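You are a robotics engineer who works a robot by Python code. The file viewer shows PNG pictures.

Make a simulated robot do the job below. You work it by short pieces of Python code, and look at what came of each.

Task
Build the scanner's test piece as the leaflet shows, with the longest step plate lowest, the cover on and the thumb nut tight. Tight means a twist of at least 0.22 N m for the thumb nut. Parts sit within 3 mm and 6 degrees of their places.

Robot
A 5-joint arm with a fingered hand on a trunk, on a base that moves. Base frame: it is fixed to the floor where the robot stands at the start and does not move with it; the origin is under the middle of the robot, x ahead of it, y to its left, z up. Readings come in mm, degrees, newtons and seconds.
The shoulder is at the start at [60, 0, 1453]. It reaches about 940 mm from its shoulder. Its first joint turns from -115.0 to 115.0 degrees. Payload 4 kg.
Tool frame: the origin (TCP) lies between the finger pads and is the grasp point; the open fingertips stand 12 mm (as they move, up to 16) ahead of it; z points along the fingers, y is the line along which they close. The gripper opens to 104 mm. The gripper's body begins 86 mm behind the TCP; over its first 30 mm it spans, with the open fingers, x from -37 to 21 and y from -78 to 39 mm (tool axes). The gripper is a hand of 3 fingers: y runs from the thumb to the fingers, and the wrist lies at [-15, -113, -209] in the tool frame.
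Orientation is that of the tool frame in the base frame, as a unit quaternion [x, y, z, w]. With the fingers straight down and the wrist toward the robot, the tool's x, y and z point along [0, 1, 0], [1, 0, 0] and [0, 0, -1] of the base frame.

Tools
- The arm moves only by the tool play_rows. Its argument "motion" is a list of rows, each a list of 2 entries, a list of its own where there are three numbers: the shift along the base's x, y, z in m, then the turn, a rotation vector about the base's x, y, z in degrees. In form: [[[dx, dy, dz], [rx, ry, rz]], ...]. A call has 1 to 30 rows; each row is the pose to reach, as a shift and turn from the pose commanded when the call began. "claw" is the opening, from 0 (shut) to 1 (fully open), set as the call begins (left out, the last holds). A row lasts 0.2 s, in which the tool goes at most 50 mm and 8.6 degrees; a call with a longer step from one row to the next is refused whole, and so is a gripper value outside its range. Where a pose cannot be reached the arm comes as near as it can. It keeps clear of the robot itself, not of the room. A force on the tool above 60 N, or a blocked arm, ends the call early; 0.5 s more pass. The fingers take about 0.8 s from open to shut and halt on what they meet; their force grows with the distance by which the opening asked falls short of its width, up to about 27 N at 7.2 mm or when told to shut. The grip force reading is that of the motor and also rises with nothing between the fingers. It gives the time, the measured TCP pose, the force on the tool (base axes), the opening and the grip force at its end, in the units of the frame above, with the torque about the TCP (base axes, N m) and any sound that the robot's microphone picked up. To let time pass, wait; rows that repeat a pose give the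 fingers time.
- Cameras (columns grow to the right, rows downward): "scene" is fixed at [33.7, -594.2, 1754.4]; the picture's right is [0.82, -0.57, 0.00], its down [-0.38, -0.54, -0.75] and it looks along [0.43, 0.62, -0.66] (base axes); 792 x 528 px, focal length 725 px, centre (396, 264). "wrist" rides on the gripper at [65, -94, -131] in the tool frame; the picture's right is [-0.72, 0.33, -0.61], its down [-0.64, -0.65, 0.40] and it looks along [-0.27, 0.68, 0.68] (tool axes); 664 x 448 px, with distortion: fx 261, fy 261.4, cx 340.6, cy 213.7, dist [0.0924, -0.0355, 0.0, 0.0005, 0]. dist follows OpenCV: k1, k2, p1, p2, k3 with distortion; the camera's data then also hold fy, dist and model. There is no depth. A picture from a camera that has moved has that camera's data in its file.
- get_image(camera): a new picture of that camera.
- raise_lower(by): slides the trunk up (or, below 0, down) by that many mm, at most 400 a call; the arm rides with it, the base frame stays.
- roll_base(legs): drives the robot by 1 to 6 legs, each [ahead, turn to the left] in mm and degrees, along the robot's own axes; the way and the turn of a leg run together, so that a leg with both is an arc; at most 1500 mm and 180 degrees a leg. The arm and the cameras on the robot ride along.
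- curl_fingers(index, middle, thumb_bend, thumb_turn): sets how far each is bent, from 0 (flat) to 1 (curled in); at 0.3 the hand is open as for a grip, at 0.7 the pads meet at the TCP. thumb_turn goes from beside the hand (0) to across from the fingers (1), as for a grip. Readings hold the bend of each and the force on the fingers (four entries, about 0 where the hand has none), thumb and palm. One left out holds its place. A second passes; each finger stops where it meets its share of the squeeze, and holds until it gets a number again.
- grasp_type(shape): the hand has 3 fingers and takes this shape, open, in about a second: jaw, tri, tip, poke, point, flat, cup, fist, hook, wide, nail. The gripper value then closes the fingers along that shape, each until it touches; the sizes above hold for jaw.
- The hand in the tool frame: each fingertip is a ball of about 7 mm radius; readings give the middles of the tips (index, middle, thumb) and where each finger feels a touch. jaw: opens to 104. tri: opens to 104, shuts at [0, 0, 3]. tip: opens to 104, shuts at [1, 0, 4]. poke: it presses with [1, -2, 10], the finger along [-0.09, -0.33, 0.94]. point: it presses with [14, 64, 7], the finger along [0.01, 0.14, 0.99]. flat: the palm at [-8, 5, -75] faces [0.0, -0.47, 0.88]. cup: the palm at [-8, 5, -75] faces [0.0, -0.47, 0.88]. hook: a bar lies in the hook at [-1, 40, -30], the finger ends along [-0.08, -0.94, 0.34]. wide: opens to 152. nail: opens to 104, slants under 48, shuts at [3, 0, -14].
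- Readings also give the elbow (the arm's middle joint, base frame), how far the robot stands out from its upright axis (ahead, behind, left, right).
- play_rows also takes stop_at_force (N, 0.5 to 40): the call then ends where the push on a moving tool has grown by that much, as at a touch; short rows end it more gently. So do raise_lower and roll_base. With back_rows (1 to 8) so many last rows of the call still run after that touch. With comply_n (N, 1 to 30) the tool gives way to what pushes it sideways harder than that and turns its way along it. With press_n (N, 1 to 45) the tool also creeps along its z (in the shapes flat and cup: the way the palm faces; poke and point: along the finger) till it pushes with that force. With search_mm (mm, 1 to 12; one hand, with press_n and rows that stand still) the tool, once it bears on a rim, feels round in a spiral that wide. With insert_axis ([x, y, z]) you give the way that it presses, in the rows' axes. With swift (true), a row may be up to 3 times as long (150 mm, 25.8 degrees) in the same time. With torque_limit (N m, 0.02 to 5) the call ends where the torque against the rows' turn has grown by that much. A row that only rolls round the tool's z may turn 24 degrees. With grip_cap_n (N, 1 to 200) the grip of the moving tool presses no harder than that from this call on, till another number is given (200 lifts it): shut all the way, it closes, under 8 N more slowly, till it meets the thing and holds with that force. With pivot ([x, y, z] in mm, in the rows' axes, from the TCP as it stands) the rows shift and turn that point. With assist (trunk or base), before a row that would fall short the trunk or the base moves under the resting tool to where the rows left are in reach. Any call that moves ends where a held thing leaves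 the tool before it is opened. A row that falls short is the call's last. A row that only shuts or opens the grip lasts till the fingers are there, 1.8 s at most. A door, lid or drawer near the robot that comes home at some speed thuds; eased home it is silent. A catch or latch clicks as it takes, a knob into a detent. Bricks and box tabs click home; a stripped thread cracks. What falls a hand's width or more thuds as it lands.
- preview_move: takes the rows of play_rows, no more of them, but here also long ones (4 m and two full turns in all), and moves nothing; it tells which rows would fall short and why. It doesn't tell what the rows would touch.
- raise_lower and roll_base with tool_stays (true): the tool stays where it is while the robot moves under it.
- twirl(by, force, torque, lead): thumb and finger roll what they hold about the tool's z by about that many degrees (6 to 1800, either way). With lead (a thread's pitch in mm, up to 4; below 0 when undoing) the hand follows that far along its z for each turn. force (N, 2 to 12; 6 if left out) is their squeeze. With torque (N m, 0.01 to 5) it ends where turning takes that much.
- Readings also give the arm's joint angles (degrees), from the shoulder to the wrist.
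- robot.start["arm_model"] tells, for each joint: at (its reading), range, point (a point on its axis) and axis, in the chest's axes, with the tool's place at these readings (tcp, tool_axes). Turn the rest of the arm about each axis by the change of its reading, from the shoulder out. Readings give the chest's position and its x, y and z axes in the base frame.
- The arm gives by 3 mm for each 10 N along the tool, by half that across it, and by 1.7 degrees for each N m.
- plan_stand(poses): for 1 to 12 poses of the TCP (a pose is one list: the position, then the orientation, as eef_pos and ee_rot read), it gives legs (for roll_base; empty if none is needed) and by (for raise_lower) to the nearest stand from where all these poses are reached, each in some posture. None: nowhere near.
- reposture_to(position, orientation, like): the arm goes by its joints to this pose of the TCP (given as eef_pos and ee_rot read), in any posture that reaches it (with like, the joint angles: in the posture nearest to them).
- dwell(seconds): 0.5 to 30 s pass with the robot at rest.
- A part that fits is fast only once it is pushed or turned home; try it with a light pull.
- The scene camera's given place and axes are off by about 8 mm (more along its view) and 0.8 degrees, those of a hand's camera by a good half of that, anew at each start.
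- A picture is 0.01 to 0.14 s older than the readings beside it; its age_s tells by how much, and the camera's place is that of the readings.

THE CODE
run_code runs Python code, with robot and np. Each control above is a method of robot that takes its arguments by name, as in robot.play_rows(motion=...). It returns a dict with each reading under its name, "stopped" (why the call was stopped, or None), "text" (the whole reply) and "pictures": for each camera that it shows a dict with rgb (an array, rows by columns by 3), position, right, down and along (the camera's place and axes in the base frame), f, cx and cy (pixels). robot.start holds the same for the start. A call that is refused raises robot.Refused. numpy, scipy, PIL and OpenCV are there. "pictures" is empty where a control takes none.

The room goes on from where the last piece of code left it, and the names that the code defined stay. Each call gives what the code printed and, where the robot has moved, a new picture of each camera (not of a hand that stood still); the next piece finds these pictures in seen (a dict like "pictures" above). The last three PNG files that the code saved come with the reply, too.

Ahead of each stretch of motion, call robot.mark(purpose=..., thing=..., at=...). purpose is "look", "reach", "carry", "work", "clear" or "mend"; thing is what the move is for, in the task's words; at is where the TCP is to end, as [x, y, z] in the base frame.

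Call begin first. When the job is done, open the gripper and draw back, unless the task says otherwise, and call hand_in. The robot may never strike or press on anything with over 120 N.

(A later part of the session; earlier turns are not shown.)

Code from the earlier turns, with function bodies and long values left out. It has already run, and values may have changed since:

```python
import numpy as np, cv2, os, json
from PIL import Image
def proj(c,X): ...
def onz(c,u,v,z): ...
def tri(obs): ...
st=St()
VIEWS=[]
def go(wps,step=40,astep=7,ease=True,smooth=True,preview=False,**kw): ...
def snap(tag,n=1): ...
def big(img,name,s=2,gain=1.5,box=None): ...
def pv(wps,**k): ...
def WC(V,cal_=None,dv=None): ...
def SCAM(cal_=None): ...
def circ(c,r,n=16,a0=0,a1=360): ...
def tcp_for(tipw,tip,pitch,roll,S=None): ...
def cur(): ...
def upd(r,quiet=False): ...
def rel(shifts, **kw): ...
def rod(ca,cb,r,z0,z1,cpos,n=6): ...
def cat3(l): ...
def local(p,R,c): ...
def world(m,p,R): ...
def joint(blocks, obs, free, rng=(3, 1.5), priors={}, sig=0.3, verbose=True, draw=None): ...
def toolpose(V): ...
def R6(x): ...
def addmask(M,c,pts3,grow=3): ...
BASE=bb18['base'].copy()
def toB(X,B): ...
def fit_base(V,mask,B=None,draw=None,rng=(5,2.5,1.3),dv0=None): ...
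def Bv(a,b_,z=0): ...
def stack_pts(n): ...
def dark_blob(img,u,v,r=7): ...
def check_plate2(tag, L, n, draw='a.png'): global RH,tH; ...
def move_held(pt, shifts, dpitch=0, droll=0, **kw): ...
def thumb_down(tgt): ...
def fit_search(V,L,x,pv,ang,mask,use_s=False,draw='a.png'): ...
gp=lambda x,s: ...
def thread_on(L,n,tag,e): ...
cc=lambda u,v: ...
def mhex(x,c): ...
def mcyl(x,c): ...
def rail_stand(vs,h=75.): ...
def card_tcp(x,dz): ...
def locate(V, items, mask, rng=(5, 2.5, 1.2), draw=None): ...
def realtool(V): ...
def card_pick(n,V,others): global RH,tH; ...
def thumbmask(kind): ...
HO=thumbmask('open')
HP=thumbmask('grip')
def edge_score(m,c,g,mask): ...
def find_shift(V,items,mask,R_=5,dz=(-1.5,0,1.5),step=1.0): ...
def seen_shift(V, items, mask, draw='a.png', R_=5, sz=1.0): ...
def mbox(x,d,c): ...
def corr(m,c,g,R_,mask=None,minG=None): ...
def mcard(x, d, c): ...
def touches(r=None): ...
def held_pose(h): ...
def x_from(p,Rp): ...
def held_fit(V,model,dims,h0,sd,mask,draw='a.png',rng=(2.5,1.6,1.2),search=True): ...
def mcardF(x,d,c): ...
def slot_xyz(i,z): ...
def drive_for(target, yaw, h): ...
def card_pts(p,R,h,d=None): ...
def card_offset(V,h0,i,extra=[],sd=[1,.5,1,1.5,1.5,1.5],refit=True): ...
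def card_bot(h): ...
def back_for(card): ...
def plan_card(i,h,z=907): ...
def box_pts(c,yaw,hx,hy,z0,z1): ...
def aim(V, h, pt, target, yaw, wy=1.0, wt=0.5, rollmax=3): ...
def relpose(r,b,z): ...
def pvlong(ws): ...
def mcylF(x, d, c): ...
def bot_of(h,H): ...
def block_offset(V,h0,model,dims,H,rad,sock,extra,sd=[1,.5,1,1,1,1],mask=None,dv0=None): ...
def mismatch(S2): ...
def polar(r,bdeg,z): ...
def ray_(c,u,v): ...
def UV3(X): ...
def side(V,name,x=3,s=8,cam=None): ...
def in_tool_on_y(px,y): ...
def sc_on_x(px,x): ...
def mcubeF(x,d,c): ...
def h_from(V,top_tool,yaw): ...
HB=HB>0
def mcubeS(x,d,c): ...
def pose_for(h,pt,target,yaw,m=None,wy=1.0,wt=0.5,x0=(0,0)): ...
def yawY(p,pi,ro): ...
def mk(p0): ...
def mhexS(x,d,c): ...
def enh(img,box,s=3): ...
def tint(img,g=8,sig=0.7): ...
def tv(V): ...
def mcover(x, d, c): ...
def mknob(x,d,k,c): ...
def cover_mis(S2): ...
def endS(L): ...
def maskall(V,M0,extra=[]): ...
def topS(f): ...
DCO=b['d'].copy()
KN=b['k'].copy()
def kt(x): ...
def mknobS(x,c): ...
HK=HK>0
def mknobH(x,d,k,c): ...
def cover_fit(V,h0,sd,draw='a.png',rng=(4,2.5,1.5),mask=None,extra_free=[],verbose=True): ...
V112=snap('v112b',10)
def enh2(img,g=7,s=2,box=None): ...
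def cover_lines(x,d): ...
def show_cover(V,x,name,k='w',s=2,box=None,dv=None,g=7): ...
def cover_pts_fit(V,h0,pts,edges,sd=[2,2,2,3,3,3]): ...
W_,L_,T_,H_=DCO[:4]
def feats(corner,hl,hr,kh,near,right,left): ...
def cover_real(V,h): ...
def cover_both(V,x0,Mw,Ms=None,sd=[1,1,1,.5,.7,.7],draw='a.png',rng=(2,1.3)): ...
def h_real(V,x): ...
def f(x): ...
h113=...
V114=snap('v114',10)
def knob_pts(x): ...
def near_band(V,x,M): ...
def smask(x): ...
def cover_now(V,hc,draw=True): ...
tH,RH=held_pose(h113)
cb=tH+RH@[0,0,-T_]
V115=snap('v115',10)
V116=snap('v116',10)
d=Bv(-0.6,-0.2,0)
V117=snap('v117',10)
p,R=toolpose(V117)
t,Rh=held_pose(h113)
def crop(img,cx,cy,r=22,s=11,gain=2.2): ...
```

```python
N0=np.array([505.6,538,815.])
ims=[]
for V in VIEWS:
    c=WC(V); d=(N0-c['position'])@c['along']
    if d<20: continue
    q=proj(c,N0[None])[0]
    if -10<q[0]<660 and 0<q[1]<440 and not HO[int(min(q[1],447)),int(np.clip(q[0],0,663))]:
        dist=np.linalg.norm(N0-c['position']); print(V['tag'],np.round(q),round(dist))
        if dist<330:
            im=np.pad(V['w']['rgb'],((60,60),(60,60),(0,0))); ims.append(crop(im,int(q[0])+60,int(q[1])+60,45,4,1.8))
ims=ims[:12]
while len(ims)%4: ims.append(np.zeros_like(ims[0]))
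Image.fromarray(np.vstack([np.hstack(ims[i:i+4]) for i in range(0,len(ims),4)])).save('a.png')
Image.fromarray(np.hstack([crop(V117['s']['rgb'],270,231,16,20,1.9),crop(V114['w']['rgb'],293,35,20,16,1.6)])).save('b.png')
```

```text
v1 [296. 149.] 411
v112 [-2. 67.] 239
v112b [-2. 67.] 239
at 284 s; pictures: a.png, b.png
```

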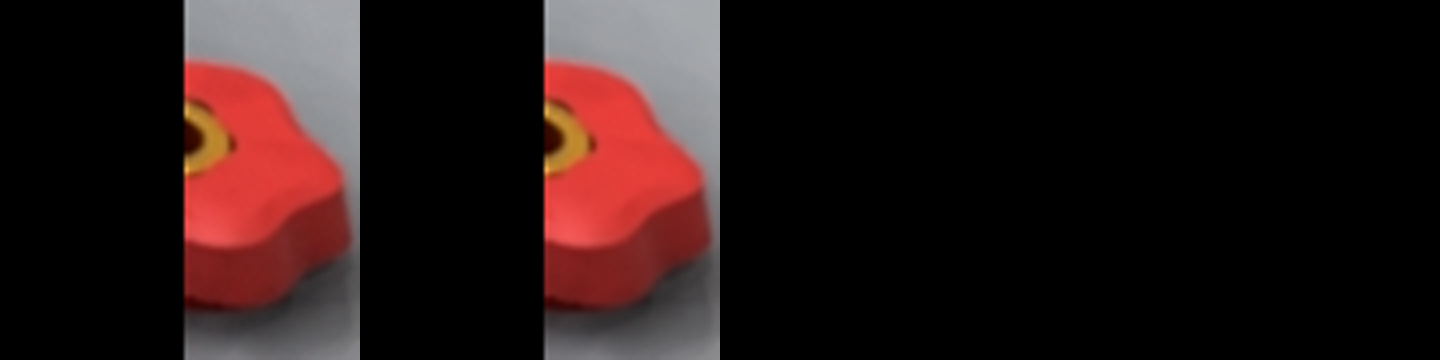

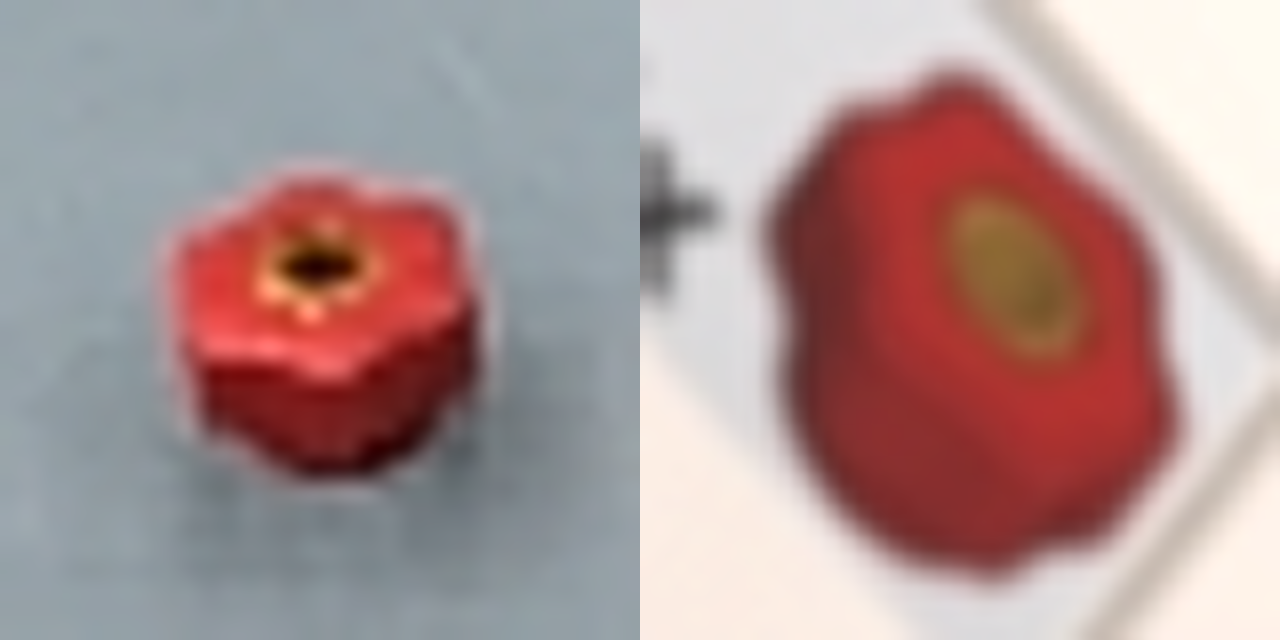

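```python
def mnut(x,d,c):
    # x: top centre, yaw (of a lobe), tilts; d: mean radius, lobe depth, lobed height, hub radius, whole height, insert radius, bore radius
    R=R6(x); cp=local(x[:3],R,c); a=np.radians(np.arange(0,360,6.)+3); r=d[0]+d[1]*np.cos(6*a); dr=-6*d[1]*np.sin(6*a)
    P2=np.c_[r*np.cos(a),r*np.sin(a)]; T2=np.c_[dr*np.cos(a)-r*np.sin(a),dr*np.sin(a)+r*np.cos(a)]; T2/=np.linalg.norm(T2,axis=1)[:,None]; N2=np.c_[T2[:,1],-T2[:,0]]
    vd=cp[:2]-P2; vd/=np.linalg.norm(vd,axis=1)[:,None]; F=(vd*N2).sum(1); F0=(vd*P2).sum(1)/r; n=len(a); T3=np.c_[T2,np.zeros(n)]
    l=[(np.c_[P2,np.zeros(n)],T3,(F<-0.15)&(F0<0.1)),(np.c_[P2,np.full(n,-d[2])],T3,(F>0.15)&(F0>-0.1))]
    Pn,Tn=circ([0,0,-d[4]],d[3],24); dv_=cp-Pn; q=Pn+dv_*((-d[2]+d[4])/dv_[:,2])[:,None]
    l.append((Pn,Tn,(np.linalg.norm(q[:,:2],axis=1)>d[0]+d[1]+.3)&((dv_[:,:2]*Pn[:,:2]).sum(1)>0)))
    for rr in d[5:7]: Pn,Tn=circ([0,0,0.5],rr,16); l.append((Pn,Tn,np.ones(16,bool)))
    return world(cat3(l),x[:3],R)
sc=SCAM(); c=WC(V112,None,V112['dv'])
ct_s=(270-16+320/20-.5,231-16+265/20-.5); ct_w=(-2-45+187/4-.5+0,67-45+138/4-.5)
X=tri([(sc,*ct_s),(c,*ct_w)]); print(X)
X=X[0] if isinstance(X,tuple) else X
for q in((180,255),(310,180),(450,210),(465,310),(325,372),(195,345)):
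    P=onz(sc,270-16+q[0]/20-.5,231-16+q[1]/20-.5,X[2]-1)-X; print(np.round(np.linalg.norm(P[:2]),1),np.round(np.degrees(np.arctan2(P[1],P[0]))%60))
```

```text
(array([499.41, 526.74, 834.56]), [0.04403736023526478, 0.04403736023532401])
15.3 15.0
16.0 7.0
16.0 7.0
16.9 3.0
16.9 4.0
16.7 12.0
at 284 s; pictures: none, as the robot has not moved
```

```python
NUT=np.r_[504.8,539.5,822,7,0,0]; DN=np.array([15.2,1.3,12,10,20,6.5,3.6])
p0,_=cur(); hv=np.r_[NUT[:2],862]
def mk(p0): return [(p0+[0,0,20],0.2,-2),(p0+[-3,3,38],0,-1),(np.r_[p0[:2]*0.6+hv[:2]*0.4,910],0,0),(np.r_[p0[:2]*0.15+hv[:2]*0.85,888],0,0),(hv,0,0)]
print(pv(mk(p0),step=35))
robot.mark(purpose='clear',thing='cover',at=[float(x) for x in p0+[0,0,38]])
r=rel([[0,0,0]]*2,claw=0.52)
p0,_=cur()
robot.mark(purpose='reach',thing='thumb nut',at=[505,540,819])
go(mk(p0),step=35)
upd(robot.grasp_type(shape='tip'))
V118=snap('v118',6)
big(V118['w']['rgb'],'b.png',s=10,gain=1.8,box=(260,235,350,325))
big(V118['s']['rgb'],'c.png',s=7,gain=1.8,box=(325,180,500,330))
```

```text
every row is in reach
t 285.0 pos [694.68 307.52 871.98] uv [655.4  384.18] pitch/roll/az [ 0.36 -2.79 -9.54] yawY -7.3 F [0.8, 0.1, -0.6] T [0.04, 0.02, -0.01] w 53.4 g 0.0 stop None
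t 287.7 pos [504.57 542.28 860.89] uv [439.94 595.91] pitch/roll/az [-0.21  0.68 32.75] yawY 31.9 F [-0.6, -0.1, 0.1] T [-0.03, 0.0, 0.0] w 53.4 g 0.1 stop None
t 288.6 pos [504.43 542.64 861.05] uv [439.76 596.26] pitch/roll/az [-0.22  0.8  32.83] yawY 31.9 F [0.7, 0.0, 0.2] T [0.0, 0.0, -0.02] w 93.3 g 0.1 stop None
at 289 s; pictures: scene, wrist, b.png, c.png
```

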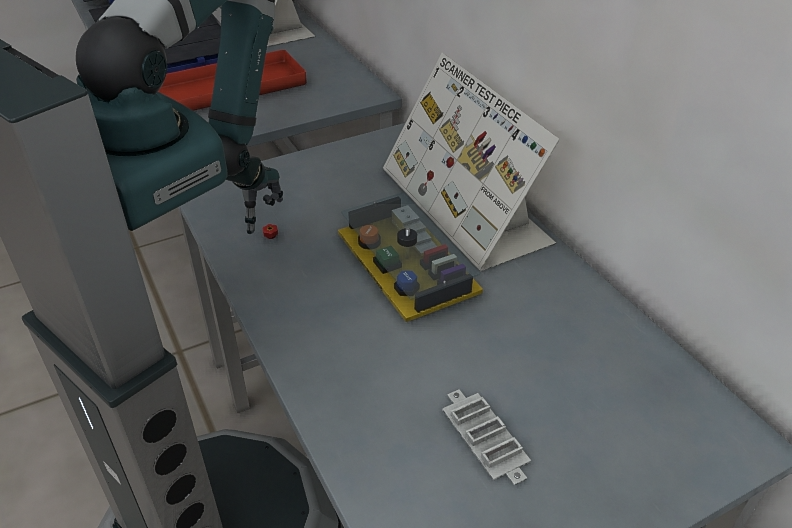

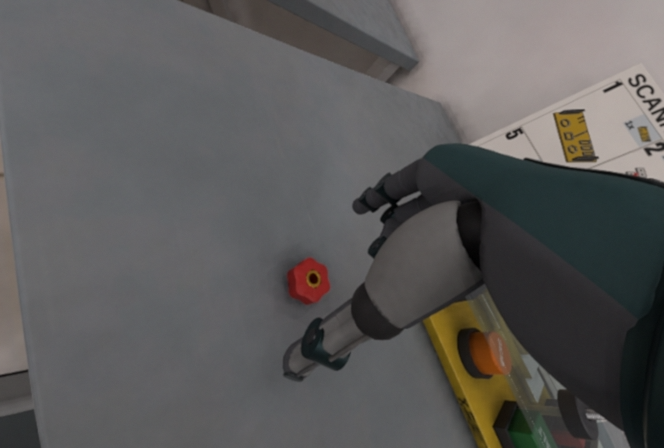

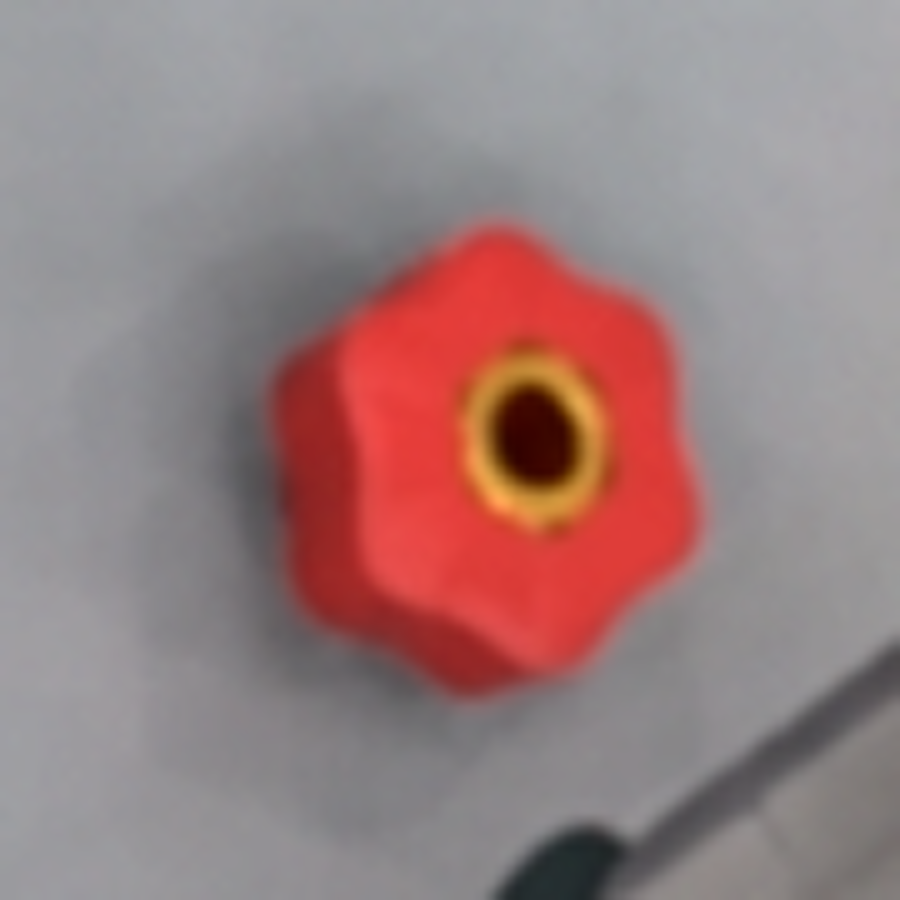

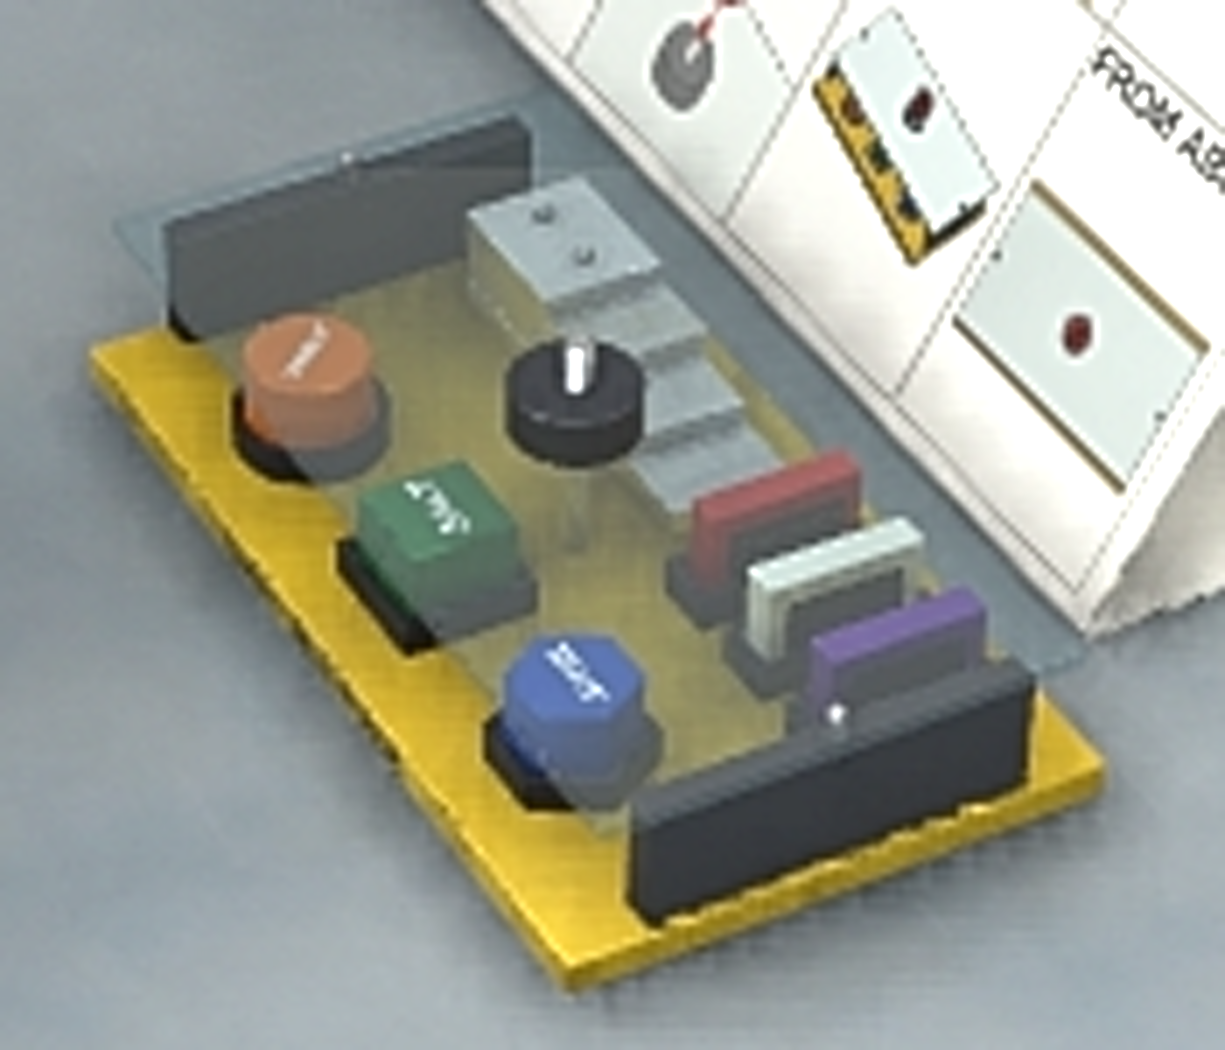

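```python
c=WC(V118); X,res=tri([(sc,*ct_s),(c,260+535/10-.5,235+437/10-.5)]); print(X,res)
N1=np.r_[onz(c,260+535/10-.5,235+437/10-.5,X[2]),7,0,0]
def mnut2(x,d,c): return mnut(x,d,c)
b=joint({'x':N1,'d':DN,'dv_v118':np.zeros(6),'dv_v112b':V112['dv']},[(mnut2,('x','d'),V118,'w',HO),(mnut2,('x','d'),V117,'s',None),(mnut2,('x','d'),V112,'w',HK)],[('x',[0,1,2,3]),'d','dv_v118','dv_v112b'],rng=(3,2,1.3),priors={'d':(DN,[1.5,.7,3,2,3,1,1]),'dv_v118':(np.zeros(6),[1,1,1,.1,.1,.1]),'dv_v112b':(V112['dv'],[.7,.7,.7,.2,.2,.2])},draw=('a.png',[0,1,2]))
```

```text
[504.77 539.59 823.99] [0.08664574931084616, 0.08664574931055613]
x [505.28 538.41 821.98   9.77   0.     0.  ] sd [0.41 0.89 0.76 0.39]
d [15.15  1.03 12.14  9.43 20.49  3.87  3.86] sd [0.1  0.04 0.19 0.98 1.02 0.06 0.06]
dv_v118 [-0.47  0.92  0.67 -0.02  0.01  0.  ] sd [0.58 0.78 0.73 0.1  0.09 0.1 ]
dv_v112b [ 0.16  0.6   0.29  0.02 -0.09  0.  ] sd [0.61 0.54 0.57 0.17 0.14 0.15]
[('v118w', 86, 0.11), ('v117s', 78, 0.16), ('v112bw', 34, 0.14)]
at 289 s; pictures: a.png
```

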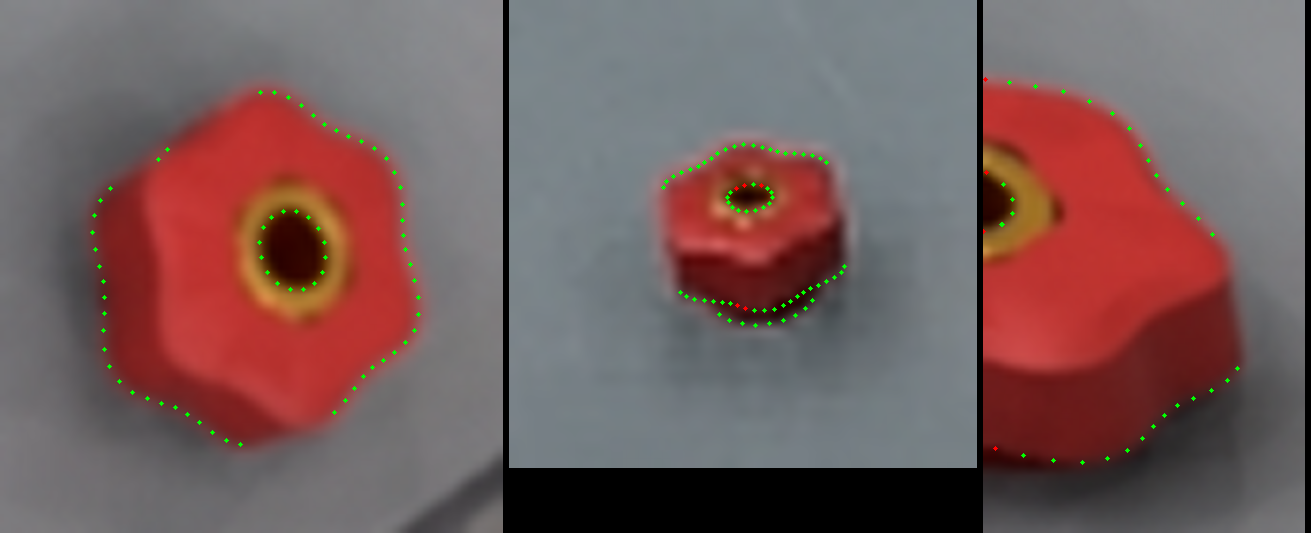

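```python
NUT=b['x'].copy(); DN=b['d'].copy(); DN[5]=6.3; V118['dv']=b['dv_v118']
pr,Rr=realtool(V118); p0,R0=cur(); ct=Rr.T@(NUT[:3]-pr); print(ct)
tg=tcp_for(p0+R0@ct-[0,0,5.5],[0,-0.6,3.5],0,0); print(tg-p0)
go([(np.r_[tg[:2],(tg[2]+p0[2])/2],0,0),(tg,0,0)],step=14,claw=0.42)
V119=snap('v119',4)
s=seen_shift(V119,[(mnut2,NUT,DN)],HO|HP,R_=6)
p,R=toolpose(V119); ct=R.T@(NUT[:3]+s-p); print('top in tool',ct); print(st.r['fingertips'])
```

```text
[-3.39 -0.63 38.06]
[  1.61  -2.91 -40.07]
t 289.9 pos [506.13 540.14 820.71] uv [441.73 593.96] pitch/roll/az [ 0.03  0.04 32.27] yawY 32.0 F [-0.5, 0.5, -0.6] T [-0.03, 0.01, -0.01] w 43.1 g 0.2 stop None
s [0.9  1.34 0.42] sd [0.26 0.05 0.29]
[('v119w', 80, 0.16)]
top in tool [-0.41 -0.13 -1.94]
[[0.6, 27.4, 3.4], [-9.5, -3.8, -48.8], [-0.5, -29.1, 3.0]]
at 290 s; pictures: scene, wrist, a.png
```

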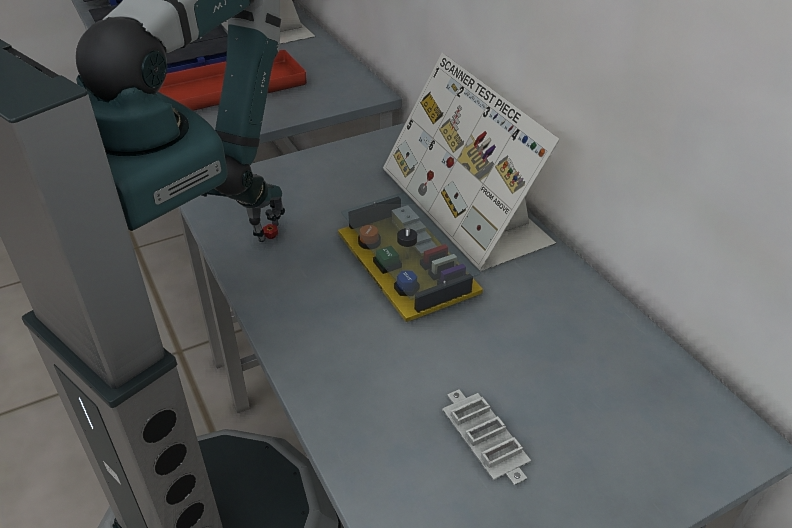

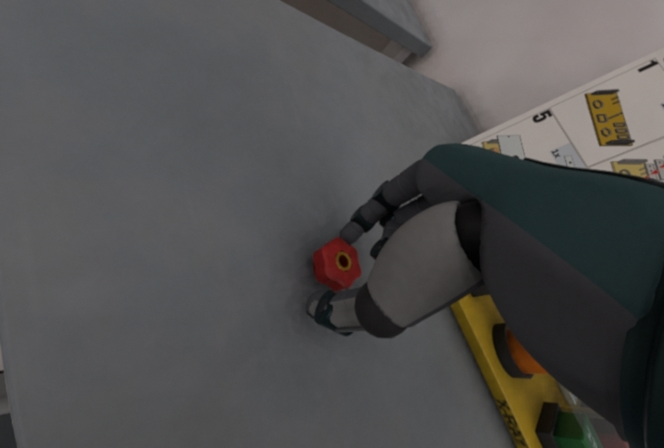

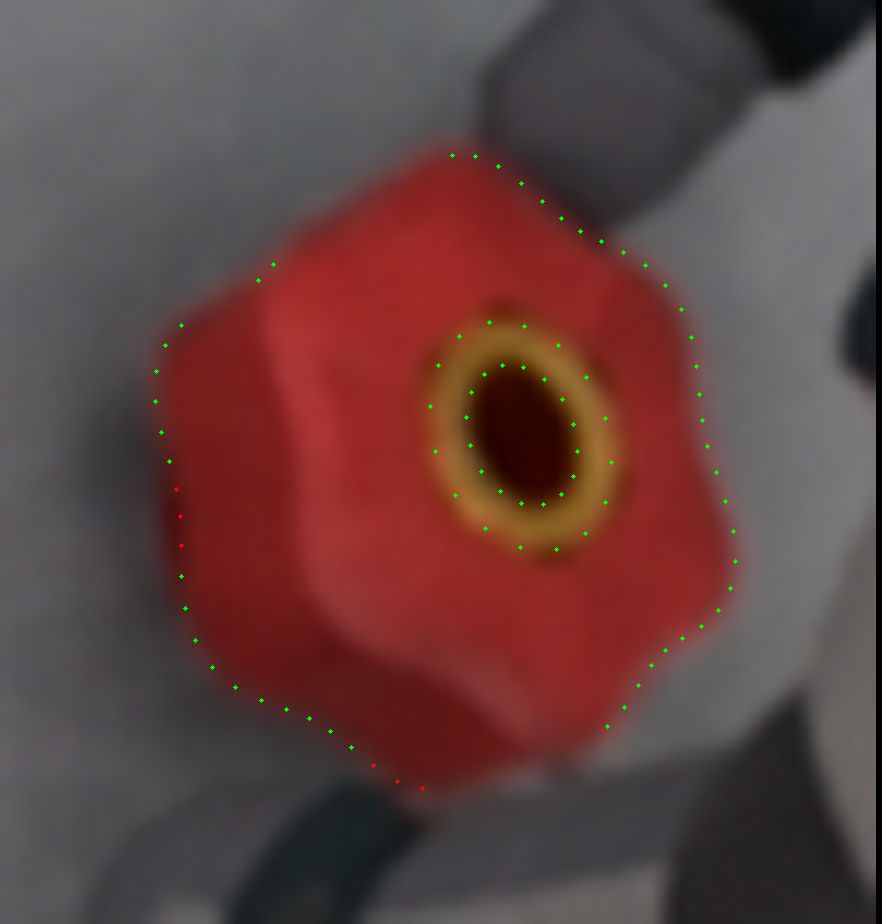

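```python
r=rel([[0,0,-0.3]]*4,claw=0,grip_cap_n=9)
t=touches(); assert t and t[0] and t[2] and r['gripper_force']>7
V120=snap('v120',4)
HN2=HB.astype(np.uint8).copy(); cv2.fillConvexPoly(HN2,np.int32([[314,290],[326,277],[345,278],[368,268],[385,335],[320,315]]),1); HN2=HN2>0
h=h_from(V119,ct,NUT[3]); print(h)
h=held_fit(V120,mnut2,DN,h,[1,1,1,1,1,6],HN2,draw='a.png',search=False)
tg=tcp_for(np.r_[BASE[:2],899]+[-1,-0.5,0],bot_of(h,DN[4]),0,0); p0,_=cur()
wps=[(p0+[0,0,25],0,0),(np.r_[p0[:2]*0.8+tg[:2]*0.2,895],0,0),(np.r_[p0[:2]*0.25+tg[:2]*0.75,925],0,0),(tg,0,0)]
print(tg,pv(wps,step=32))
```

```text
t 291.2 pos [505.35 539.36 819.77] uv [441.05 593.1 ] pitch/roll/az [-0.07  0.   32.16] yawY 32.0 F [-0.5, -0.2, 0.4] T [-0.03, -0.02, -0.01] w 29.0 g 8.9 stop None
   ['mean force: [0.04, -0.02, 0.12]', 'touch: [[0.5, 15.2, 3.4], -, [-1.9, -16.8, 2.2]]']
[-0.41 -0.13 -1.94  0.09  0.28 22.18]
h [-0.69 -2.65 -1.85  0.5   0.89 16.25] sd [0.21 0.31 0.43 0.49 0.45 0.74]
[('v120w', 65, 0.13)]
[694.19 303.91 917.63] every row is in reach
at 291 s; pictures: scene, wrist, a.png
```

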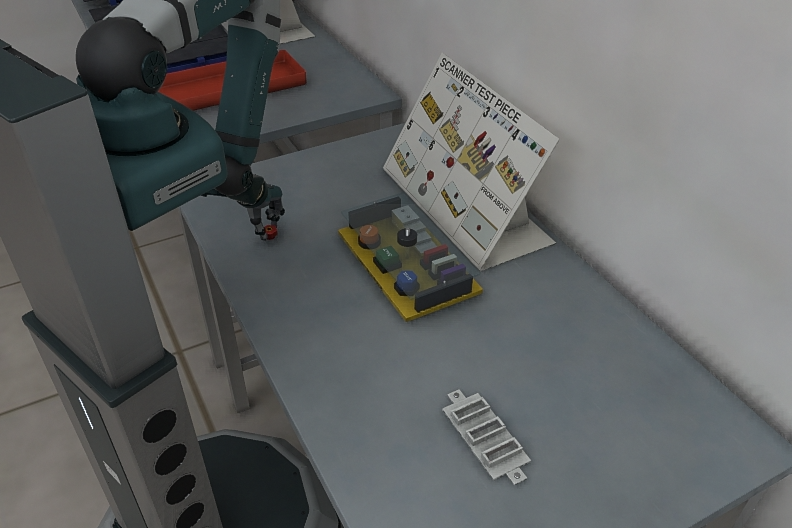

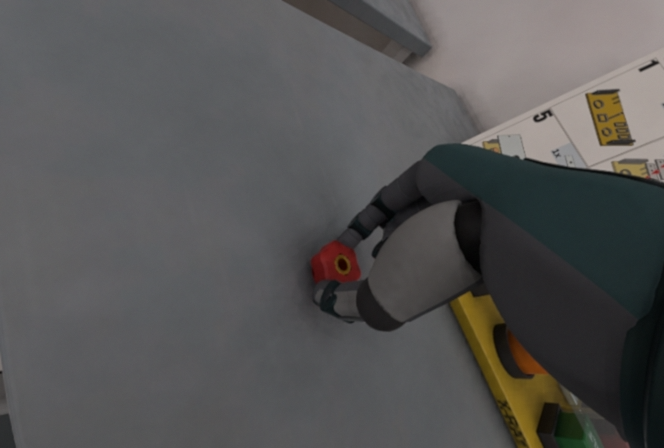

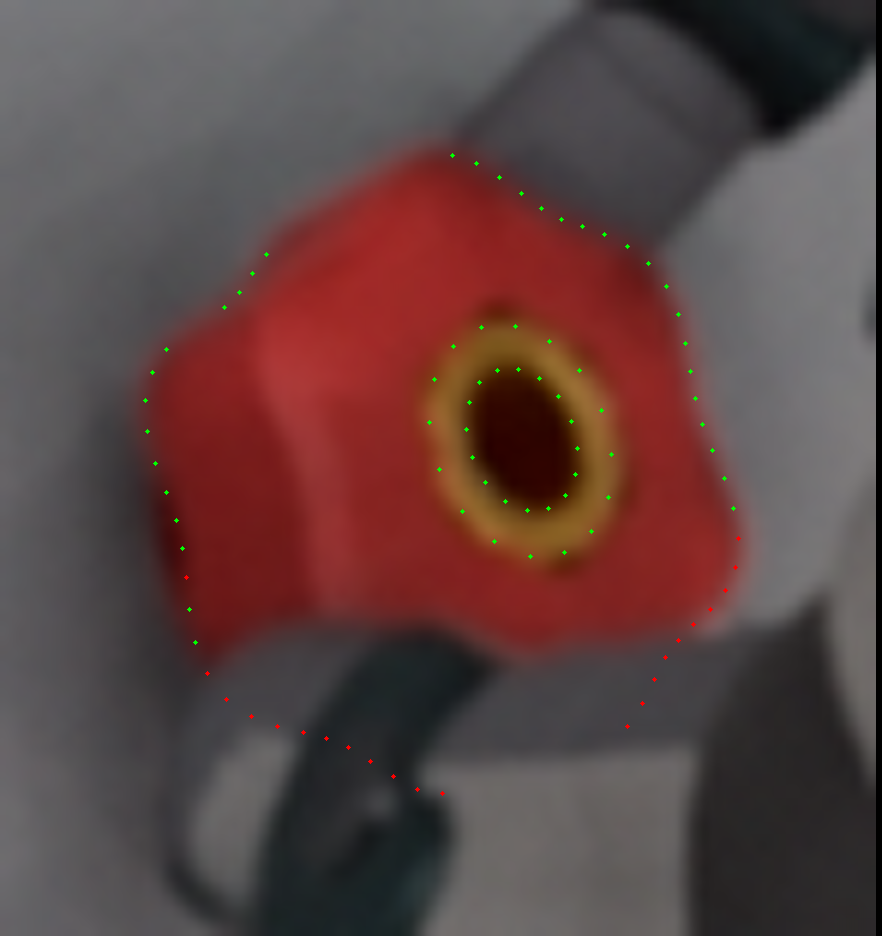

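```python
robot.mark(purpose='carry',thing='thumb nut',at=[693,304,900])
go(wps,step=32)
V121=snap('v121',8)
print(st.r['fingertips'])
CP=np.r_[BASE[:2],859.6,BASE[3],0,0]
def nut_pts(V,h):
    p,R=toolpose(V); t,Rh=held_pose(h); return np.array([p+R@(t+Rh@[17*np.cos(a),17*np.sin(a),z]) for a in np.arange(0,6.28,.4) for z in(0,-20)])
def nut_now(V,h0,sd=[1,.7,1,1.5,1.5,6],draw=True):
    h1=held_fit(V,mnut2,DN,h0,sd,HN2,draw='a.png' if draw else None,search=False)
    M=near_band(V,CP,maskall(V,HN2,[knob_pts(CP),nut_pts(V,h1)]))
    fit_base(V,M,draw='b.png' if draw else None)
    x0=cover_real(V,h1); n='dv_'+V['tag']
    b=joint({'x':x0,'d':DN,n:V['dv']},[(mnut2,('x','d'),V,'w',HN2),(mnut2,('x','d'),V,'s',smask(x0))],['x'],rng=(2,1.3),priors={'x':(x0,[1.5,1.5,1.5,3,1.5,1.5])},draw=('c.png',[0,1]) if draw else None,verbose=False)
    for nm,x in(('wrist',x0),('both',b['x'])): print(nm,'top',toB(x[:3],BASE)+[0,0,BASE[2]],'bottom',toB(x[:3]+R6(x)@[0,0,-DN[4]],BASE)+[0,0,BASE[2]],'yaw',round(x[3],1),'tilt',x[4:])
    return h1,x0,b['x']
h1,xw,xb=nut_now(V121,h)
```

```text
t 294.4 pos [696.18 304.15 918.35] uv [657.28 381.01] pitch/roll/az [  0.05   0.41 -10.18] yawY -10.6 F [0.1, 0.0, -0.1] T [-0.01, -0.05, 0.01] w 27.9 g 9.3 stop None
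   ['touch: [[0.7, 14.8, 3.3], -, [-2.3, -15.9, 3.4]]']
[[-0.2, 19.3, 4.0], [-9.3, -2.6, -59.7], [0.1, -21.0, 3.5]]
h [-0.31 -3.45 -2.51  0.24  1.16 15.82] sd [0.21 0.3  0.43 0.52 0.53 0.81]
[('v121w', 60, 0.16)]
dv_v121 [ 1.08  0.45  0.17  0.11 -0.07 -0.01] sd [0.29 0.28 0.14 0.06 0.06 0.04]
[('v121w', 99, 0.11)]
wrist top [  0.41  -1.23 920.62] bottom [  0.44  -0.74 900.14] yaw -26.3 tilt [ 1.36 -0.24]
both top [  0.92  -1.66 919.81] bottom [  1.2   -1.18 899.33] yaw -26.4 tilt [ 1.24 -0.91]
at 294 s; pictures: scene, wrist, a.png, b.png, c.png
```

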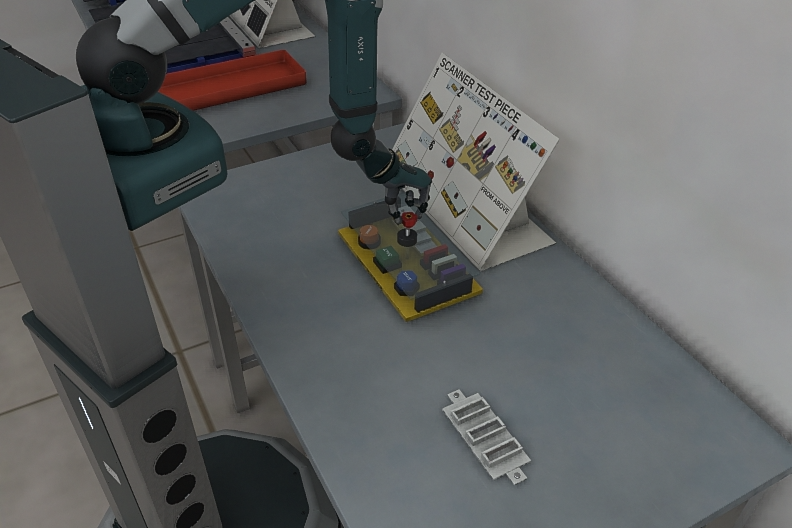

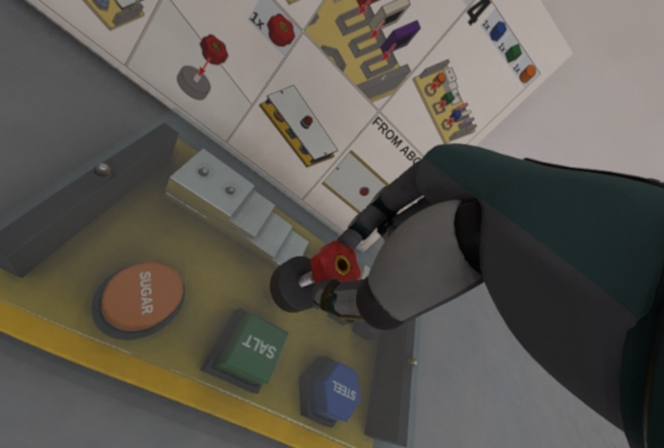

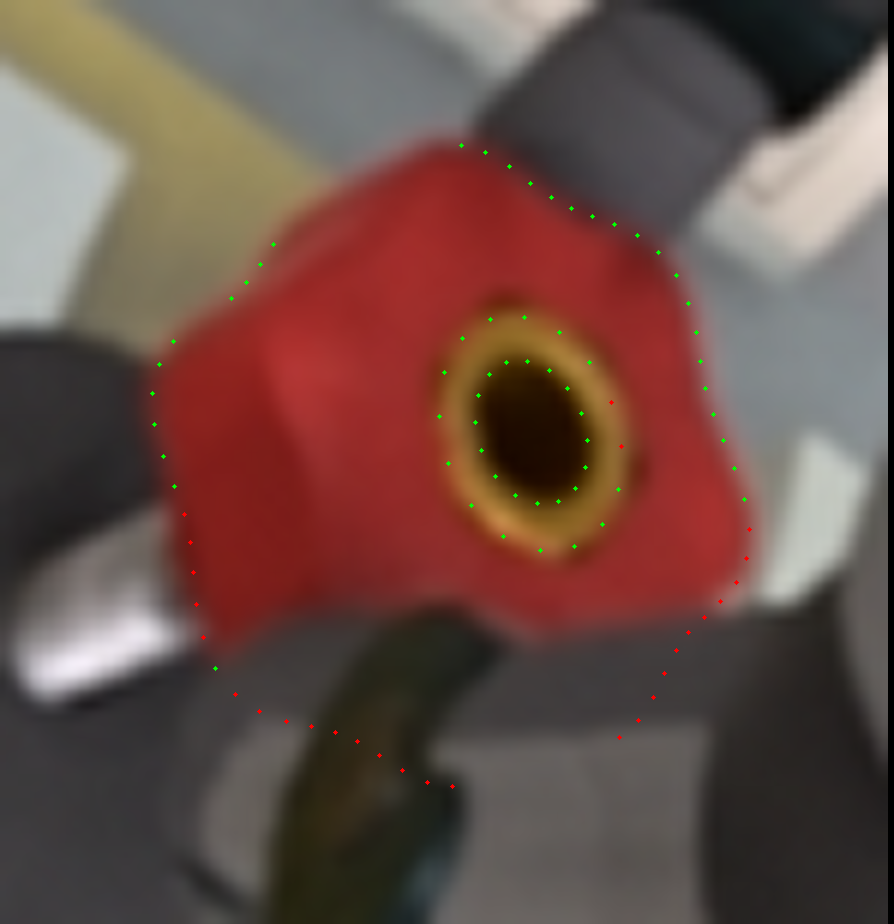

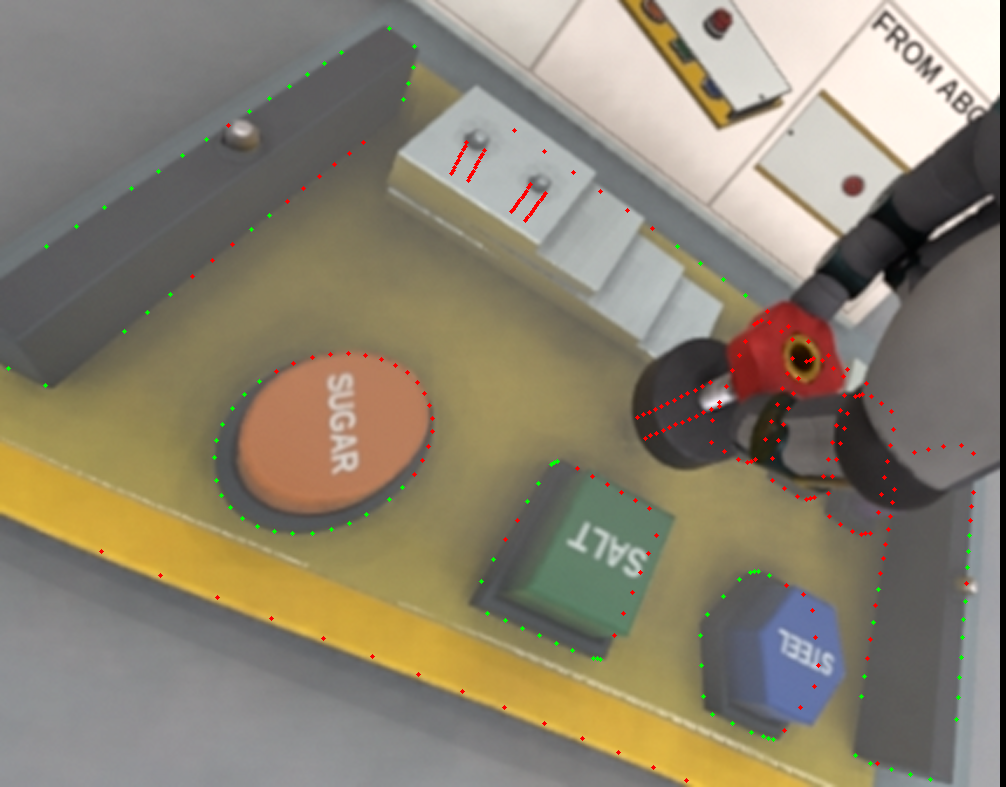

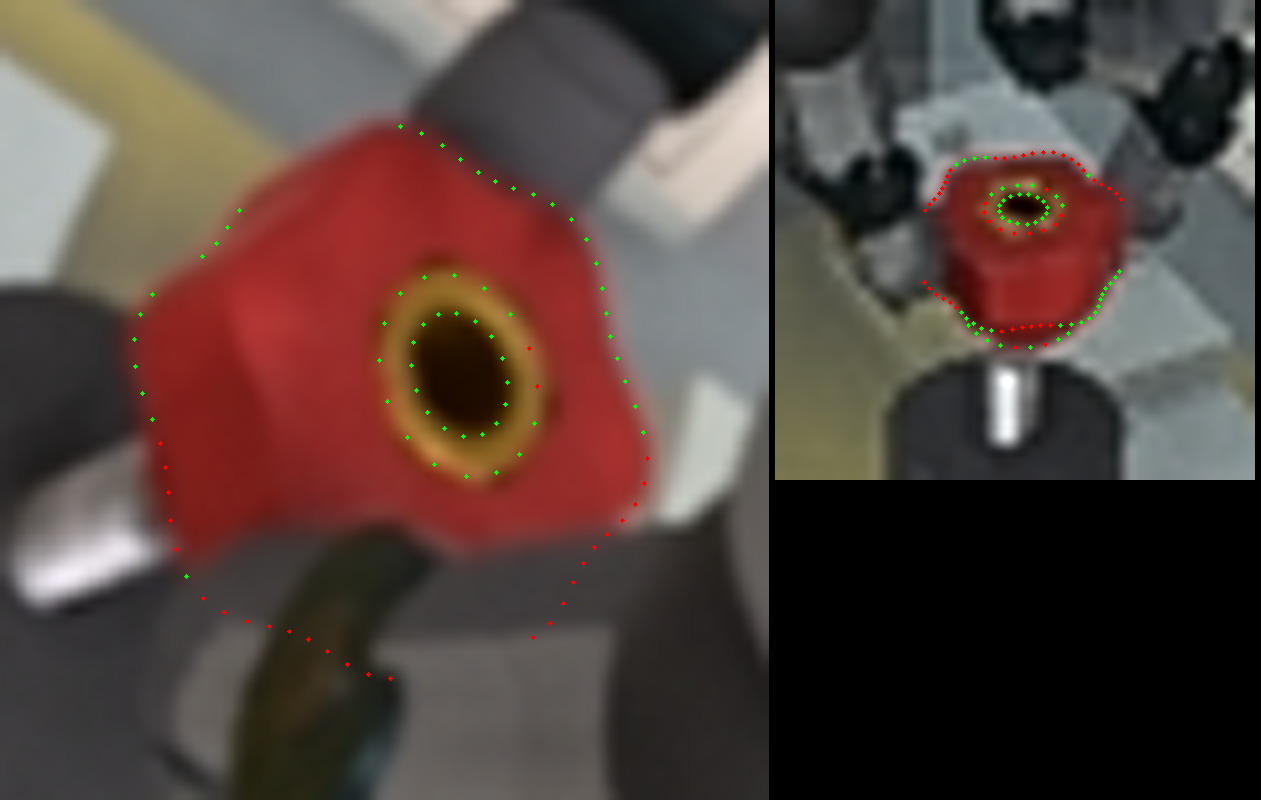

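```python
def mrodknob(x,c):
    m=mknob(x,DCO,KN,c); Pn,Tn,Vd=rod(0,0,4,KN[1]+1,KN[1]+12,local(x[:3],R6(x),c),6)
    return cat3([m,world((Pn,Tn,Vd),x[:3],R6(x))])
V=V121; n='dv_'+V['tag']
Mw=addmask(HN2,WC(V),nut_pts(V,h1),1)
Msn=addmask(np.zeros((528,792),bool),SCAM(),nut_pts(V,h1),0)
b=joint({'x':CP,n:V['dv']},[(mrodknob,'x',V,'w',Mw),(mrodknob,'x',V118,'s',None)],[('x',[0,1,2])],rng=(2,1.3),draw=('a.png',[0,1]))
print(toB(b['x'][:3],BASE)+[0,0,BASE[2]])
sc=SCAM(); c=WC(V,None,V['dv'])
print('axis in scene',proj(sc,np.array([np.r_[b['x'][:2],z] for z in(860,874,887,900,920)])))
def blob(img,q,r=5,thr=0.5):
    x0,y0=np.round(q).astype(int); a=cv2.resize(img[y0-r:y0+r+1,x0-r:x0+r+1,0].astype(np.float32),None,fx=8,fy=8,interpolation=cv2.INTER_CUBIC)
    lo=a[3*r*2:-3*r*2,3*r*2:-3*r*2].min(); m=a<lo+(np.percentile(a,75)-lo)*thr; n_,lab=cv2.connectedComponents(m.astype(np.uint8)); k=lab[np.unravel_index(np.argmin(np.where(np.hypot(*np.meshgrid(np.arange(a.shape[1])-a.shape[1]/2,np.arange(a.shape[0])-a.shape[0]/2))<24,a,999)),a.shape)]
    yy,xx=np.nonzero(lab==k); return np.array([(xx.mean()+.5)/8-.5+x0-r,(yy.mean()+.5)/8-.5+y0-r])
qs=blob(V['s']['rgb'],proj(sc,xb[None,:3])[0],4); qw=blob(V['w']['rgb'],proj(c,xb[None,:3])[0],8)
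X,res=tri([(sc,*qs),(c,*qw)]); print(qs,proj(sc,xb[None,:3]),qw,proj(c,xb[None,:3]),'hole top',toB(X,BASE)+[0,0,BASE[2]],res)
big(V['s']['rgb'],'b.png',s=18,gain=1.9,box=(385,200,435,255))
```

```text
x [691.93 304.66 860.49  -6.53   0.     0.  ] sd [0.09 0.07 0.16]
[('v121w', 30, 0.12), ('v118s', 62, 0.11)]
[ -0.48   0.05 860.49]
axis in scene [[407.2  240.56]
 [407.3  235.02]
 [407.39 229.81]
 [407.48 224.54]
 [407.63 216.3 ]]
[408.29 215.69] [[408.69 216.65]] [341.93 264.6 ] [[341.81 265.2 ]] hole top [  0.4   -0.69 921.5 ] [0.17412220847593776, 0.17412220847581175]
at 294 s; pictures: a.png, b.png
```

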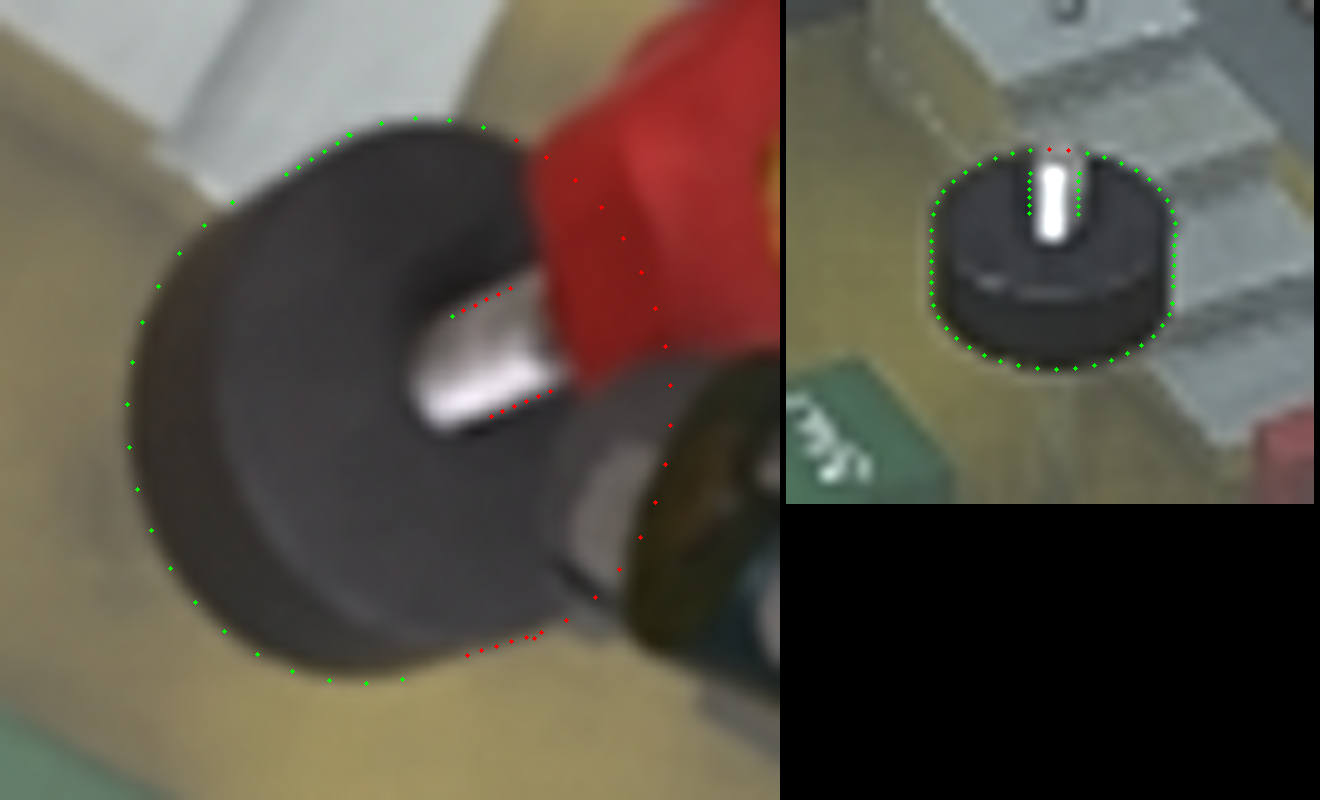

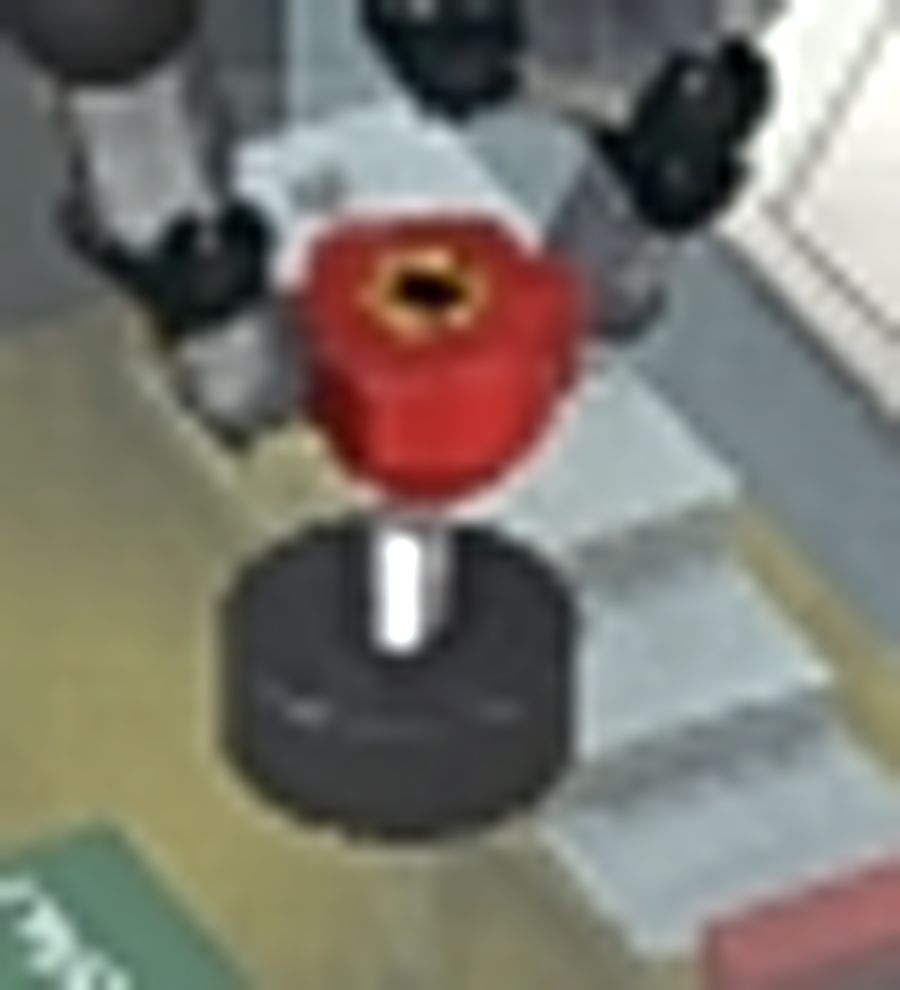

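```python
h=h1.copy()
d=Bv(-1.0,0.6,0)
move_held(bot_of(h,DN[4]),[d*0.6+[0,0,-3],d+[0,0,-7],d+[0,0,-9.5]],droll=-0.5)
V122=snap('v122',8)
h1,xw,xb=nut_now(V122,h)
def hole_tri(V,x):
    sc=SCAM(); c=WC(V,None,V['dv']); P=(x[:3]+[0,0,1])[None]
    qs=blob(V['s']['rgb'],proj(sc,P)[0],4); qw=blob(V['w']['rgb'],proj(c,P)[0],8)
    X,res=tri([(sc,*qs),(c,*qw)]); print('hole top',toB(X,BASE)+[0,0,BASE[2]],np.round(res,2)); return X
X=hole_tri(V122,xb)
```

```text
t 295.9 pos [694.99 304.16 909.19] uv [656.09 380.88] pitch/roll/az [  0.2   -0.05 -10.15] yawY -10.2 F [0.2, -0.4, -0.2] T [-0.02, 0.02, 0.0] w 27.9 g 8.7 stop None
   ['touch: [[0.2, 14.8, 3.4], -, [-2.3, -16.2, 2.9]]']
h [ 0.06 -4.04 -3.36  0.31  1.14 15.88] sd [0.2  0.28 0.4  0.54 0.53 0.8 ]
[('v122w', 65, 0.19)]
dv_v122 [ 0.78  0.73 -0.04  0.07 -0.11 -0.  ] sd [0.28 0.26 0.13 0.06 0.06 0.04]
[('v122w', 100, 0.12)]
wrist top [ -2.24  -0.72 912.58] bottom [ -2.19  -0.33 892.09] yaw -26.0 tilt [ 1.07 -0.28]
both top [ -1.24  -1.5  911.07] bottom [ -0.87  -1.15 890.59] yaw -25.7 tilt [ 0.85 -1.13]
hole top [ -1.76  -0.62 912.76] [0.18 0.18]
at 296 s; pictures: scene, wrist, a.png, b.png, c.png
```

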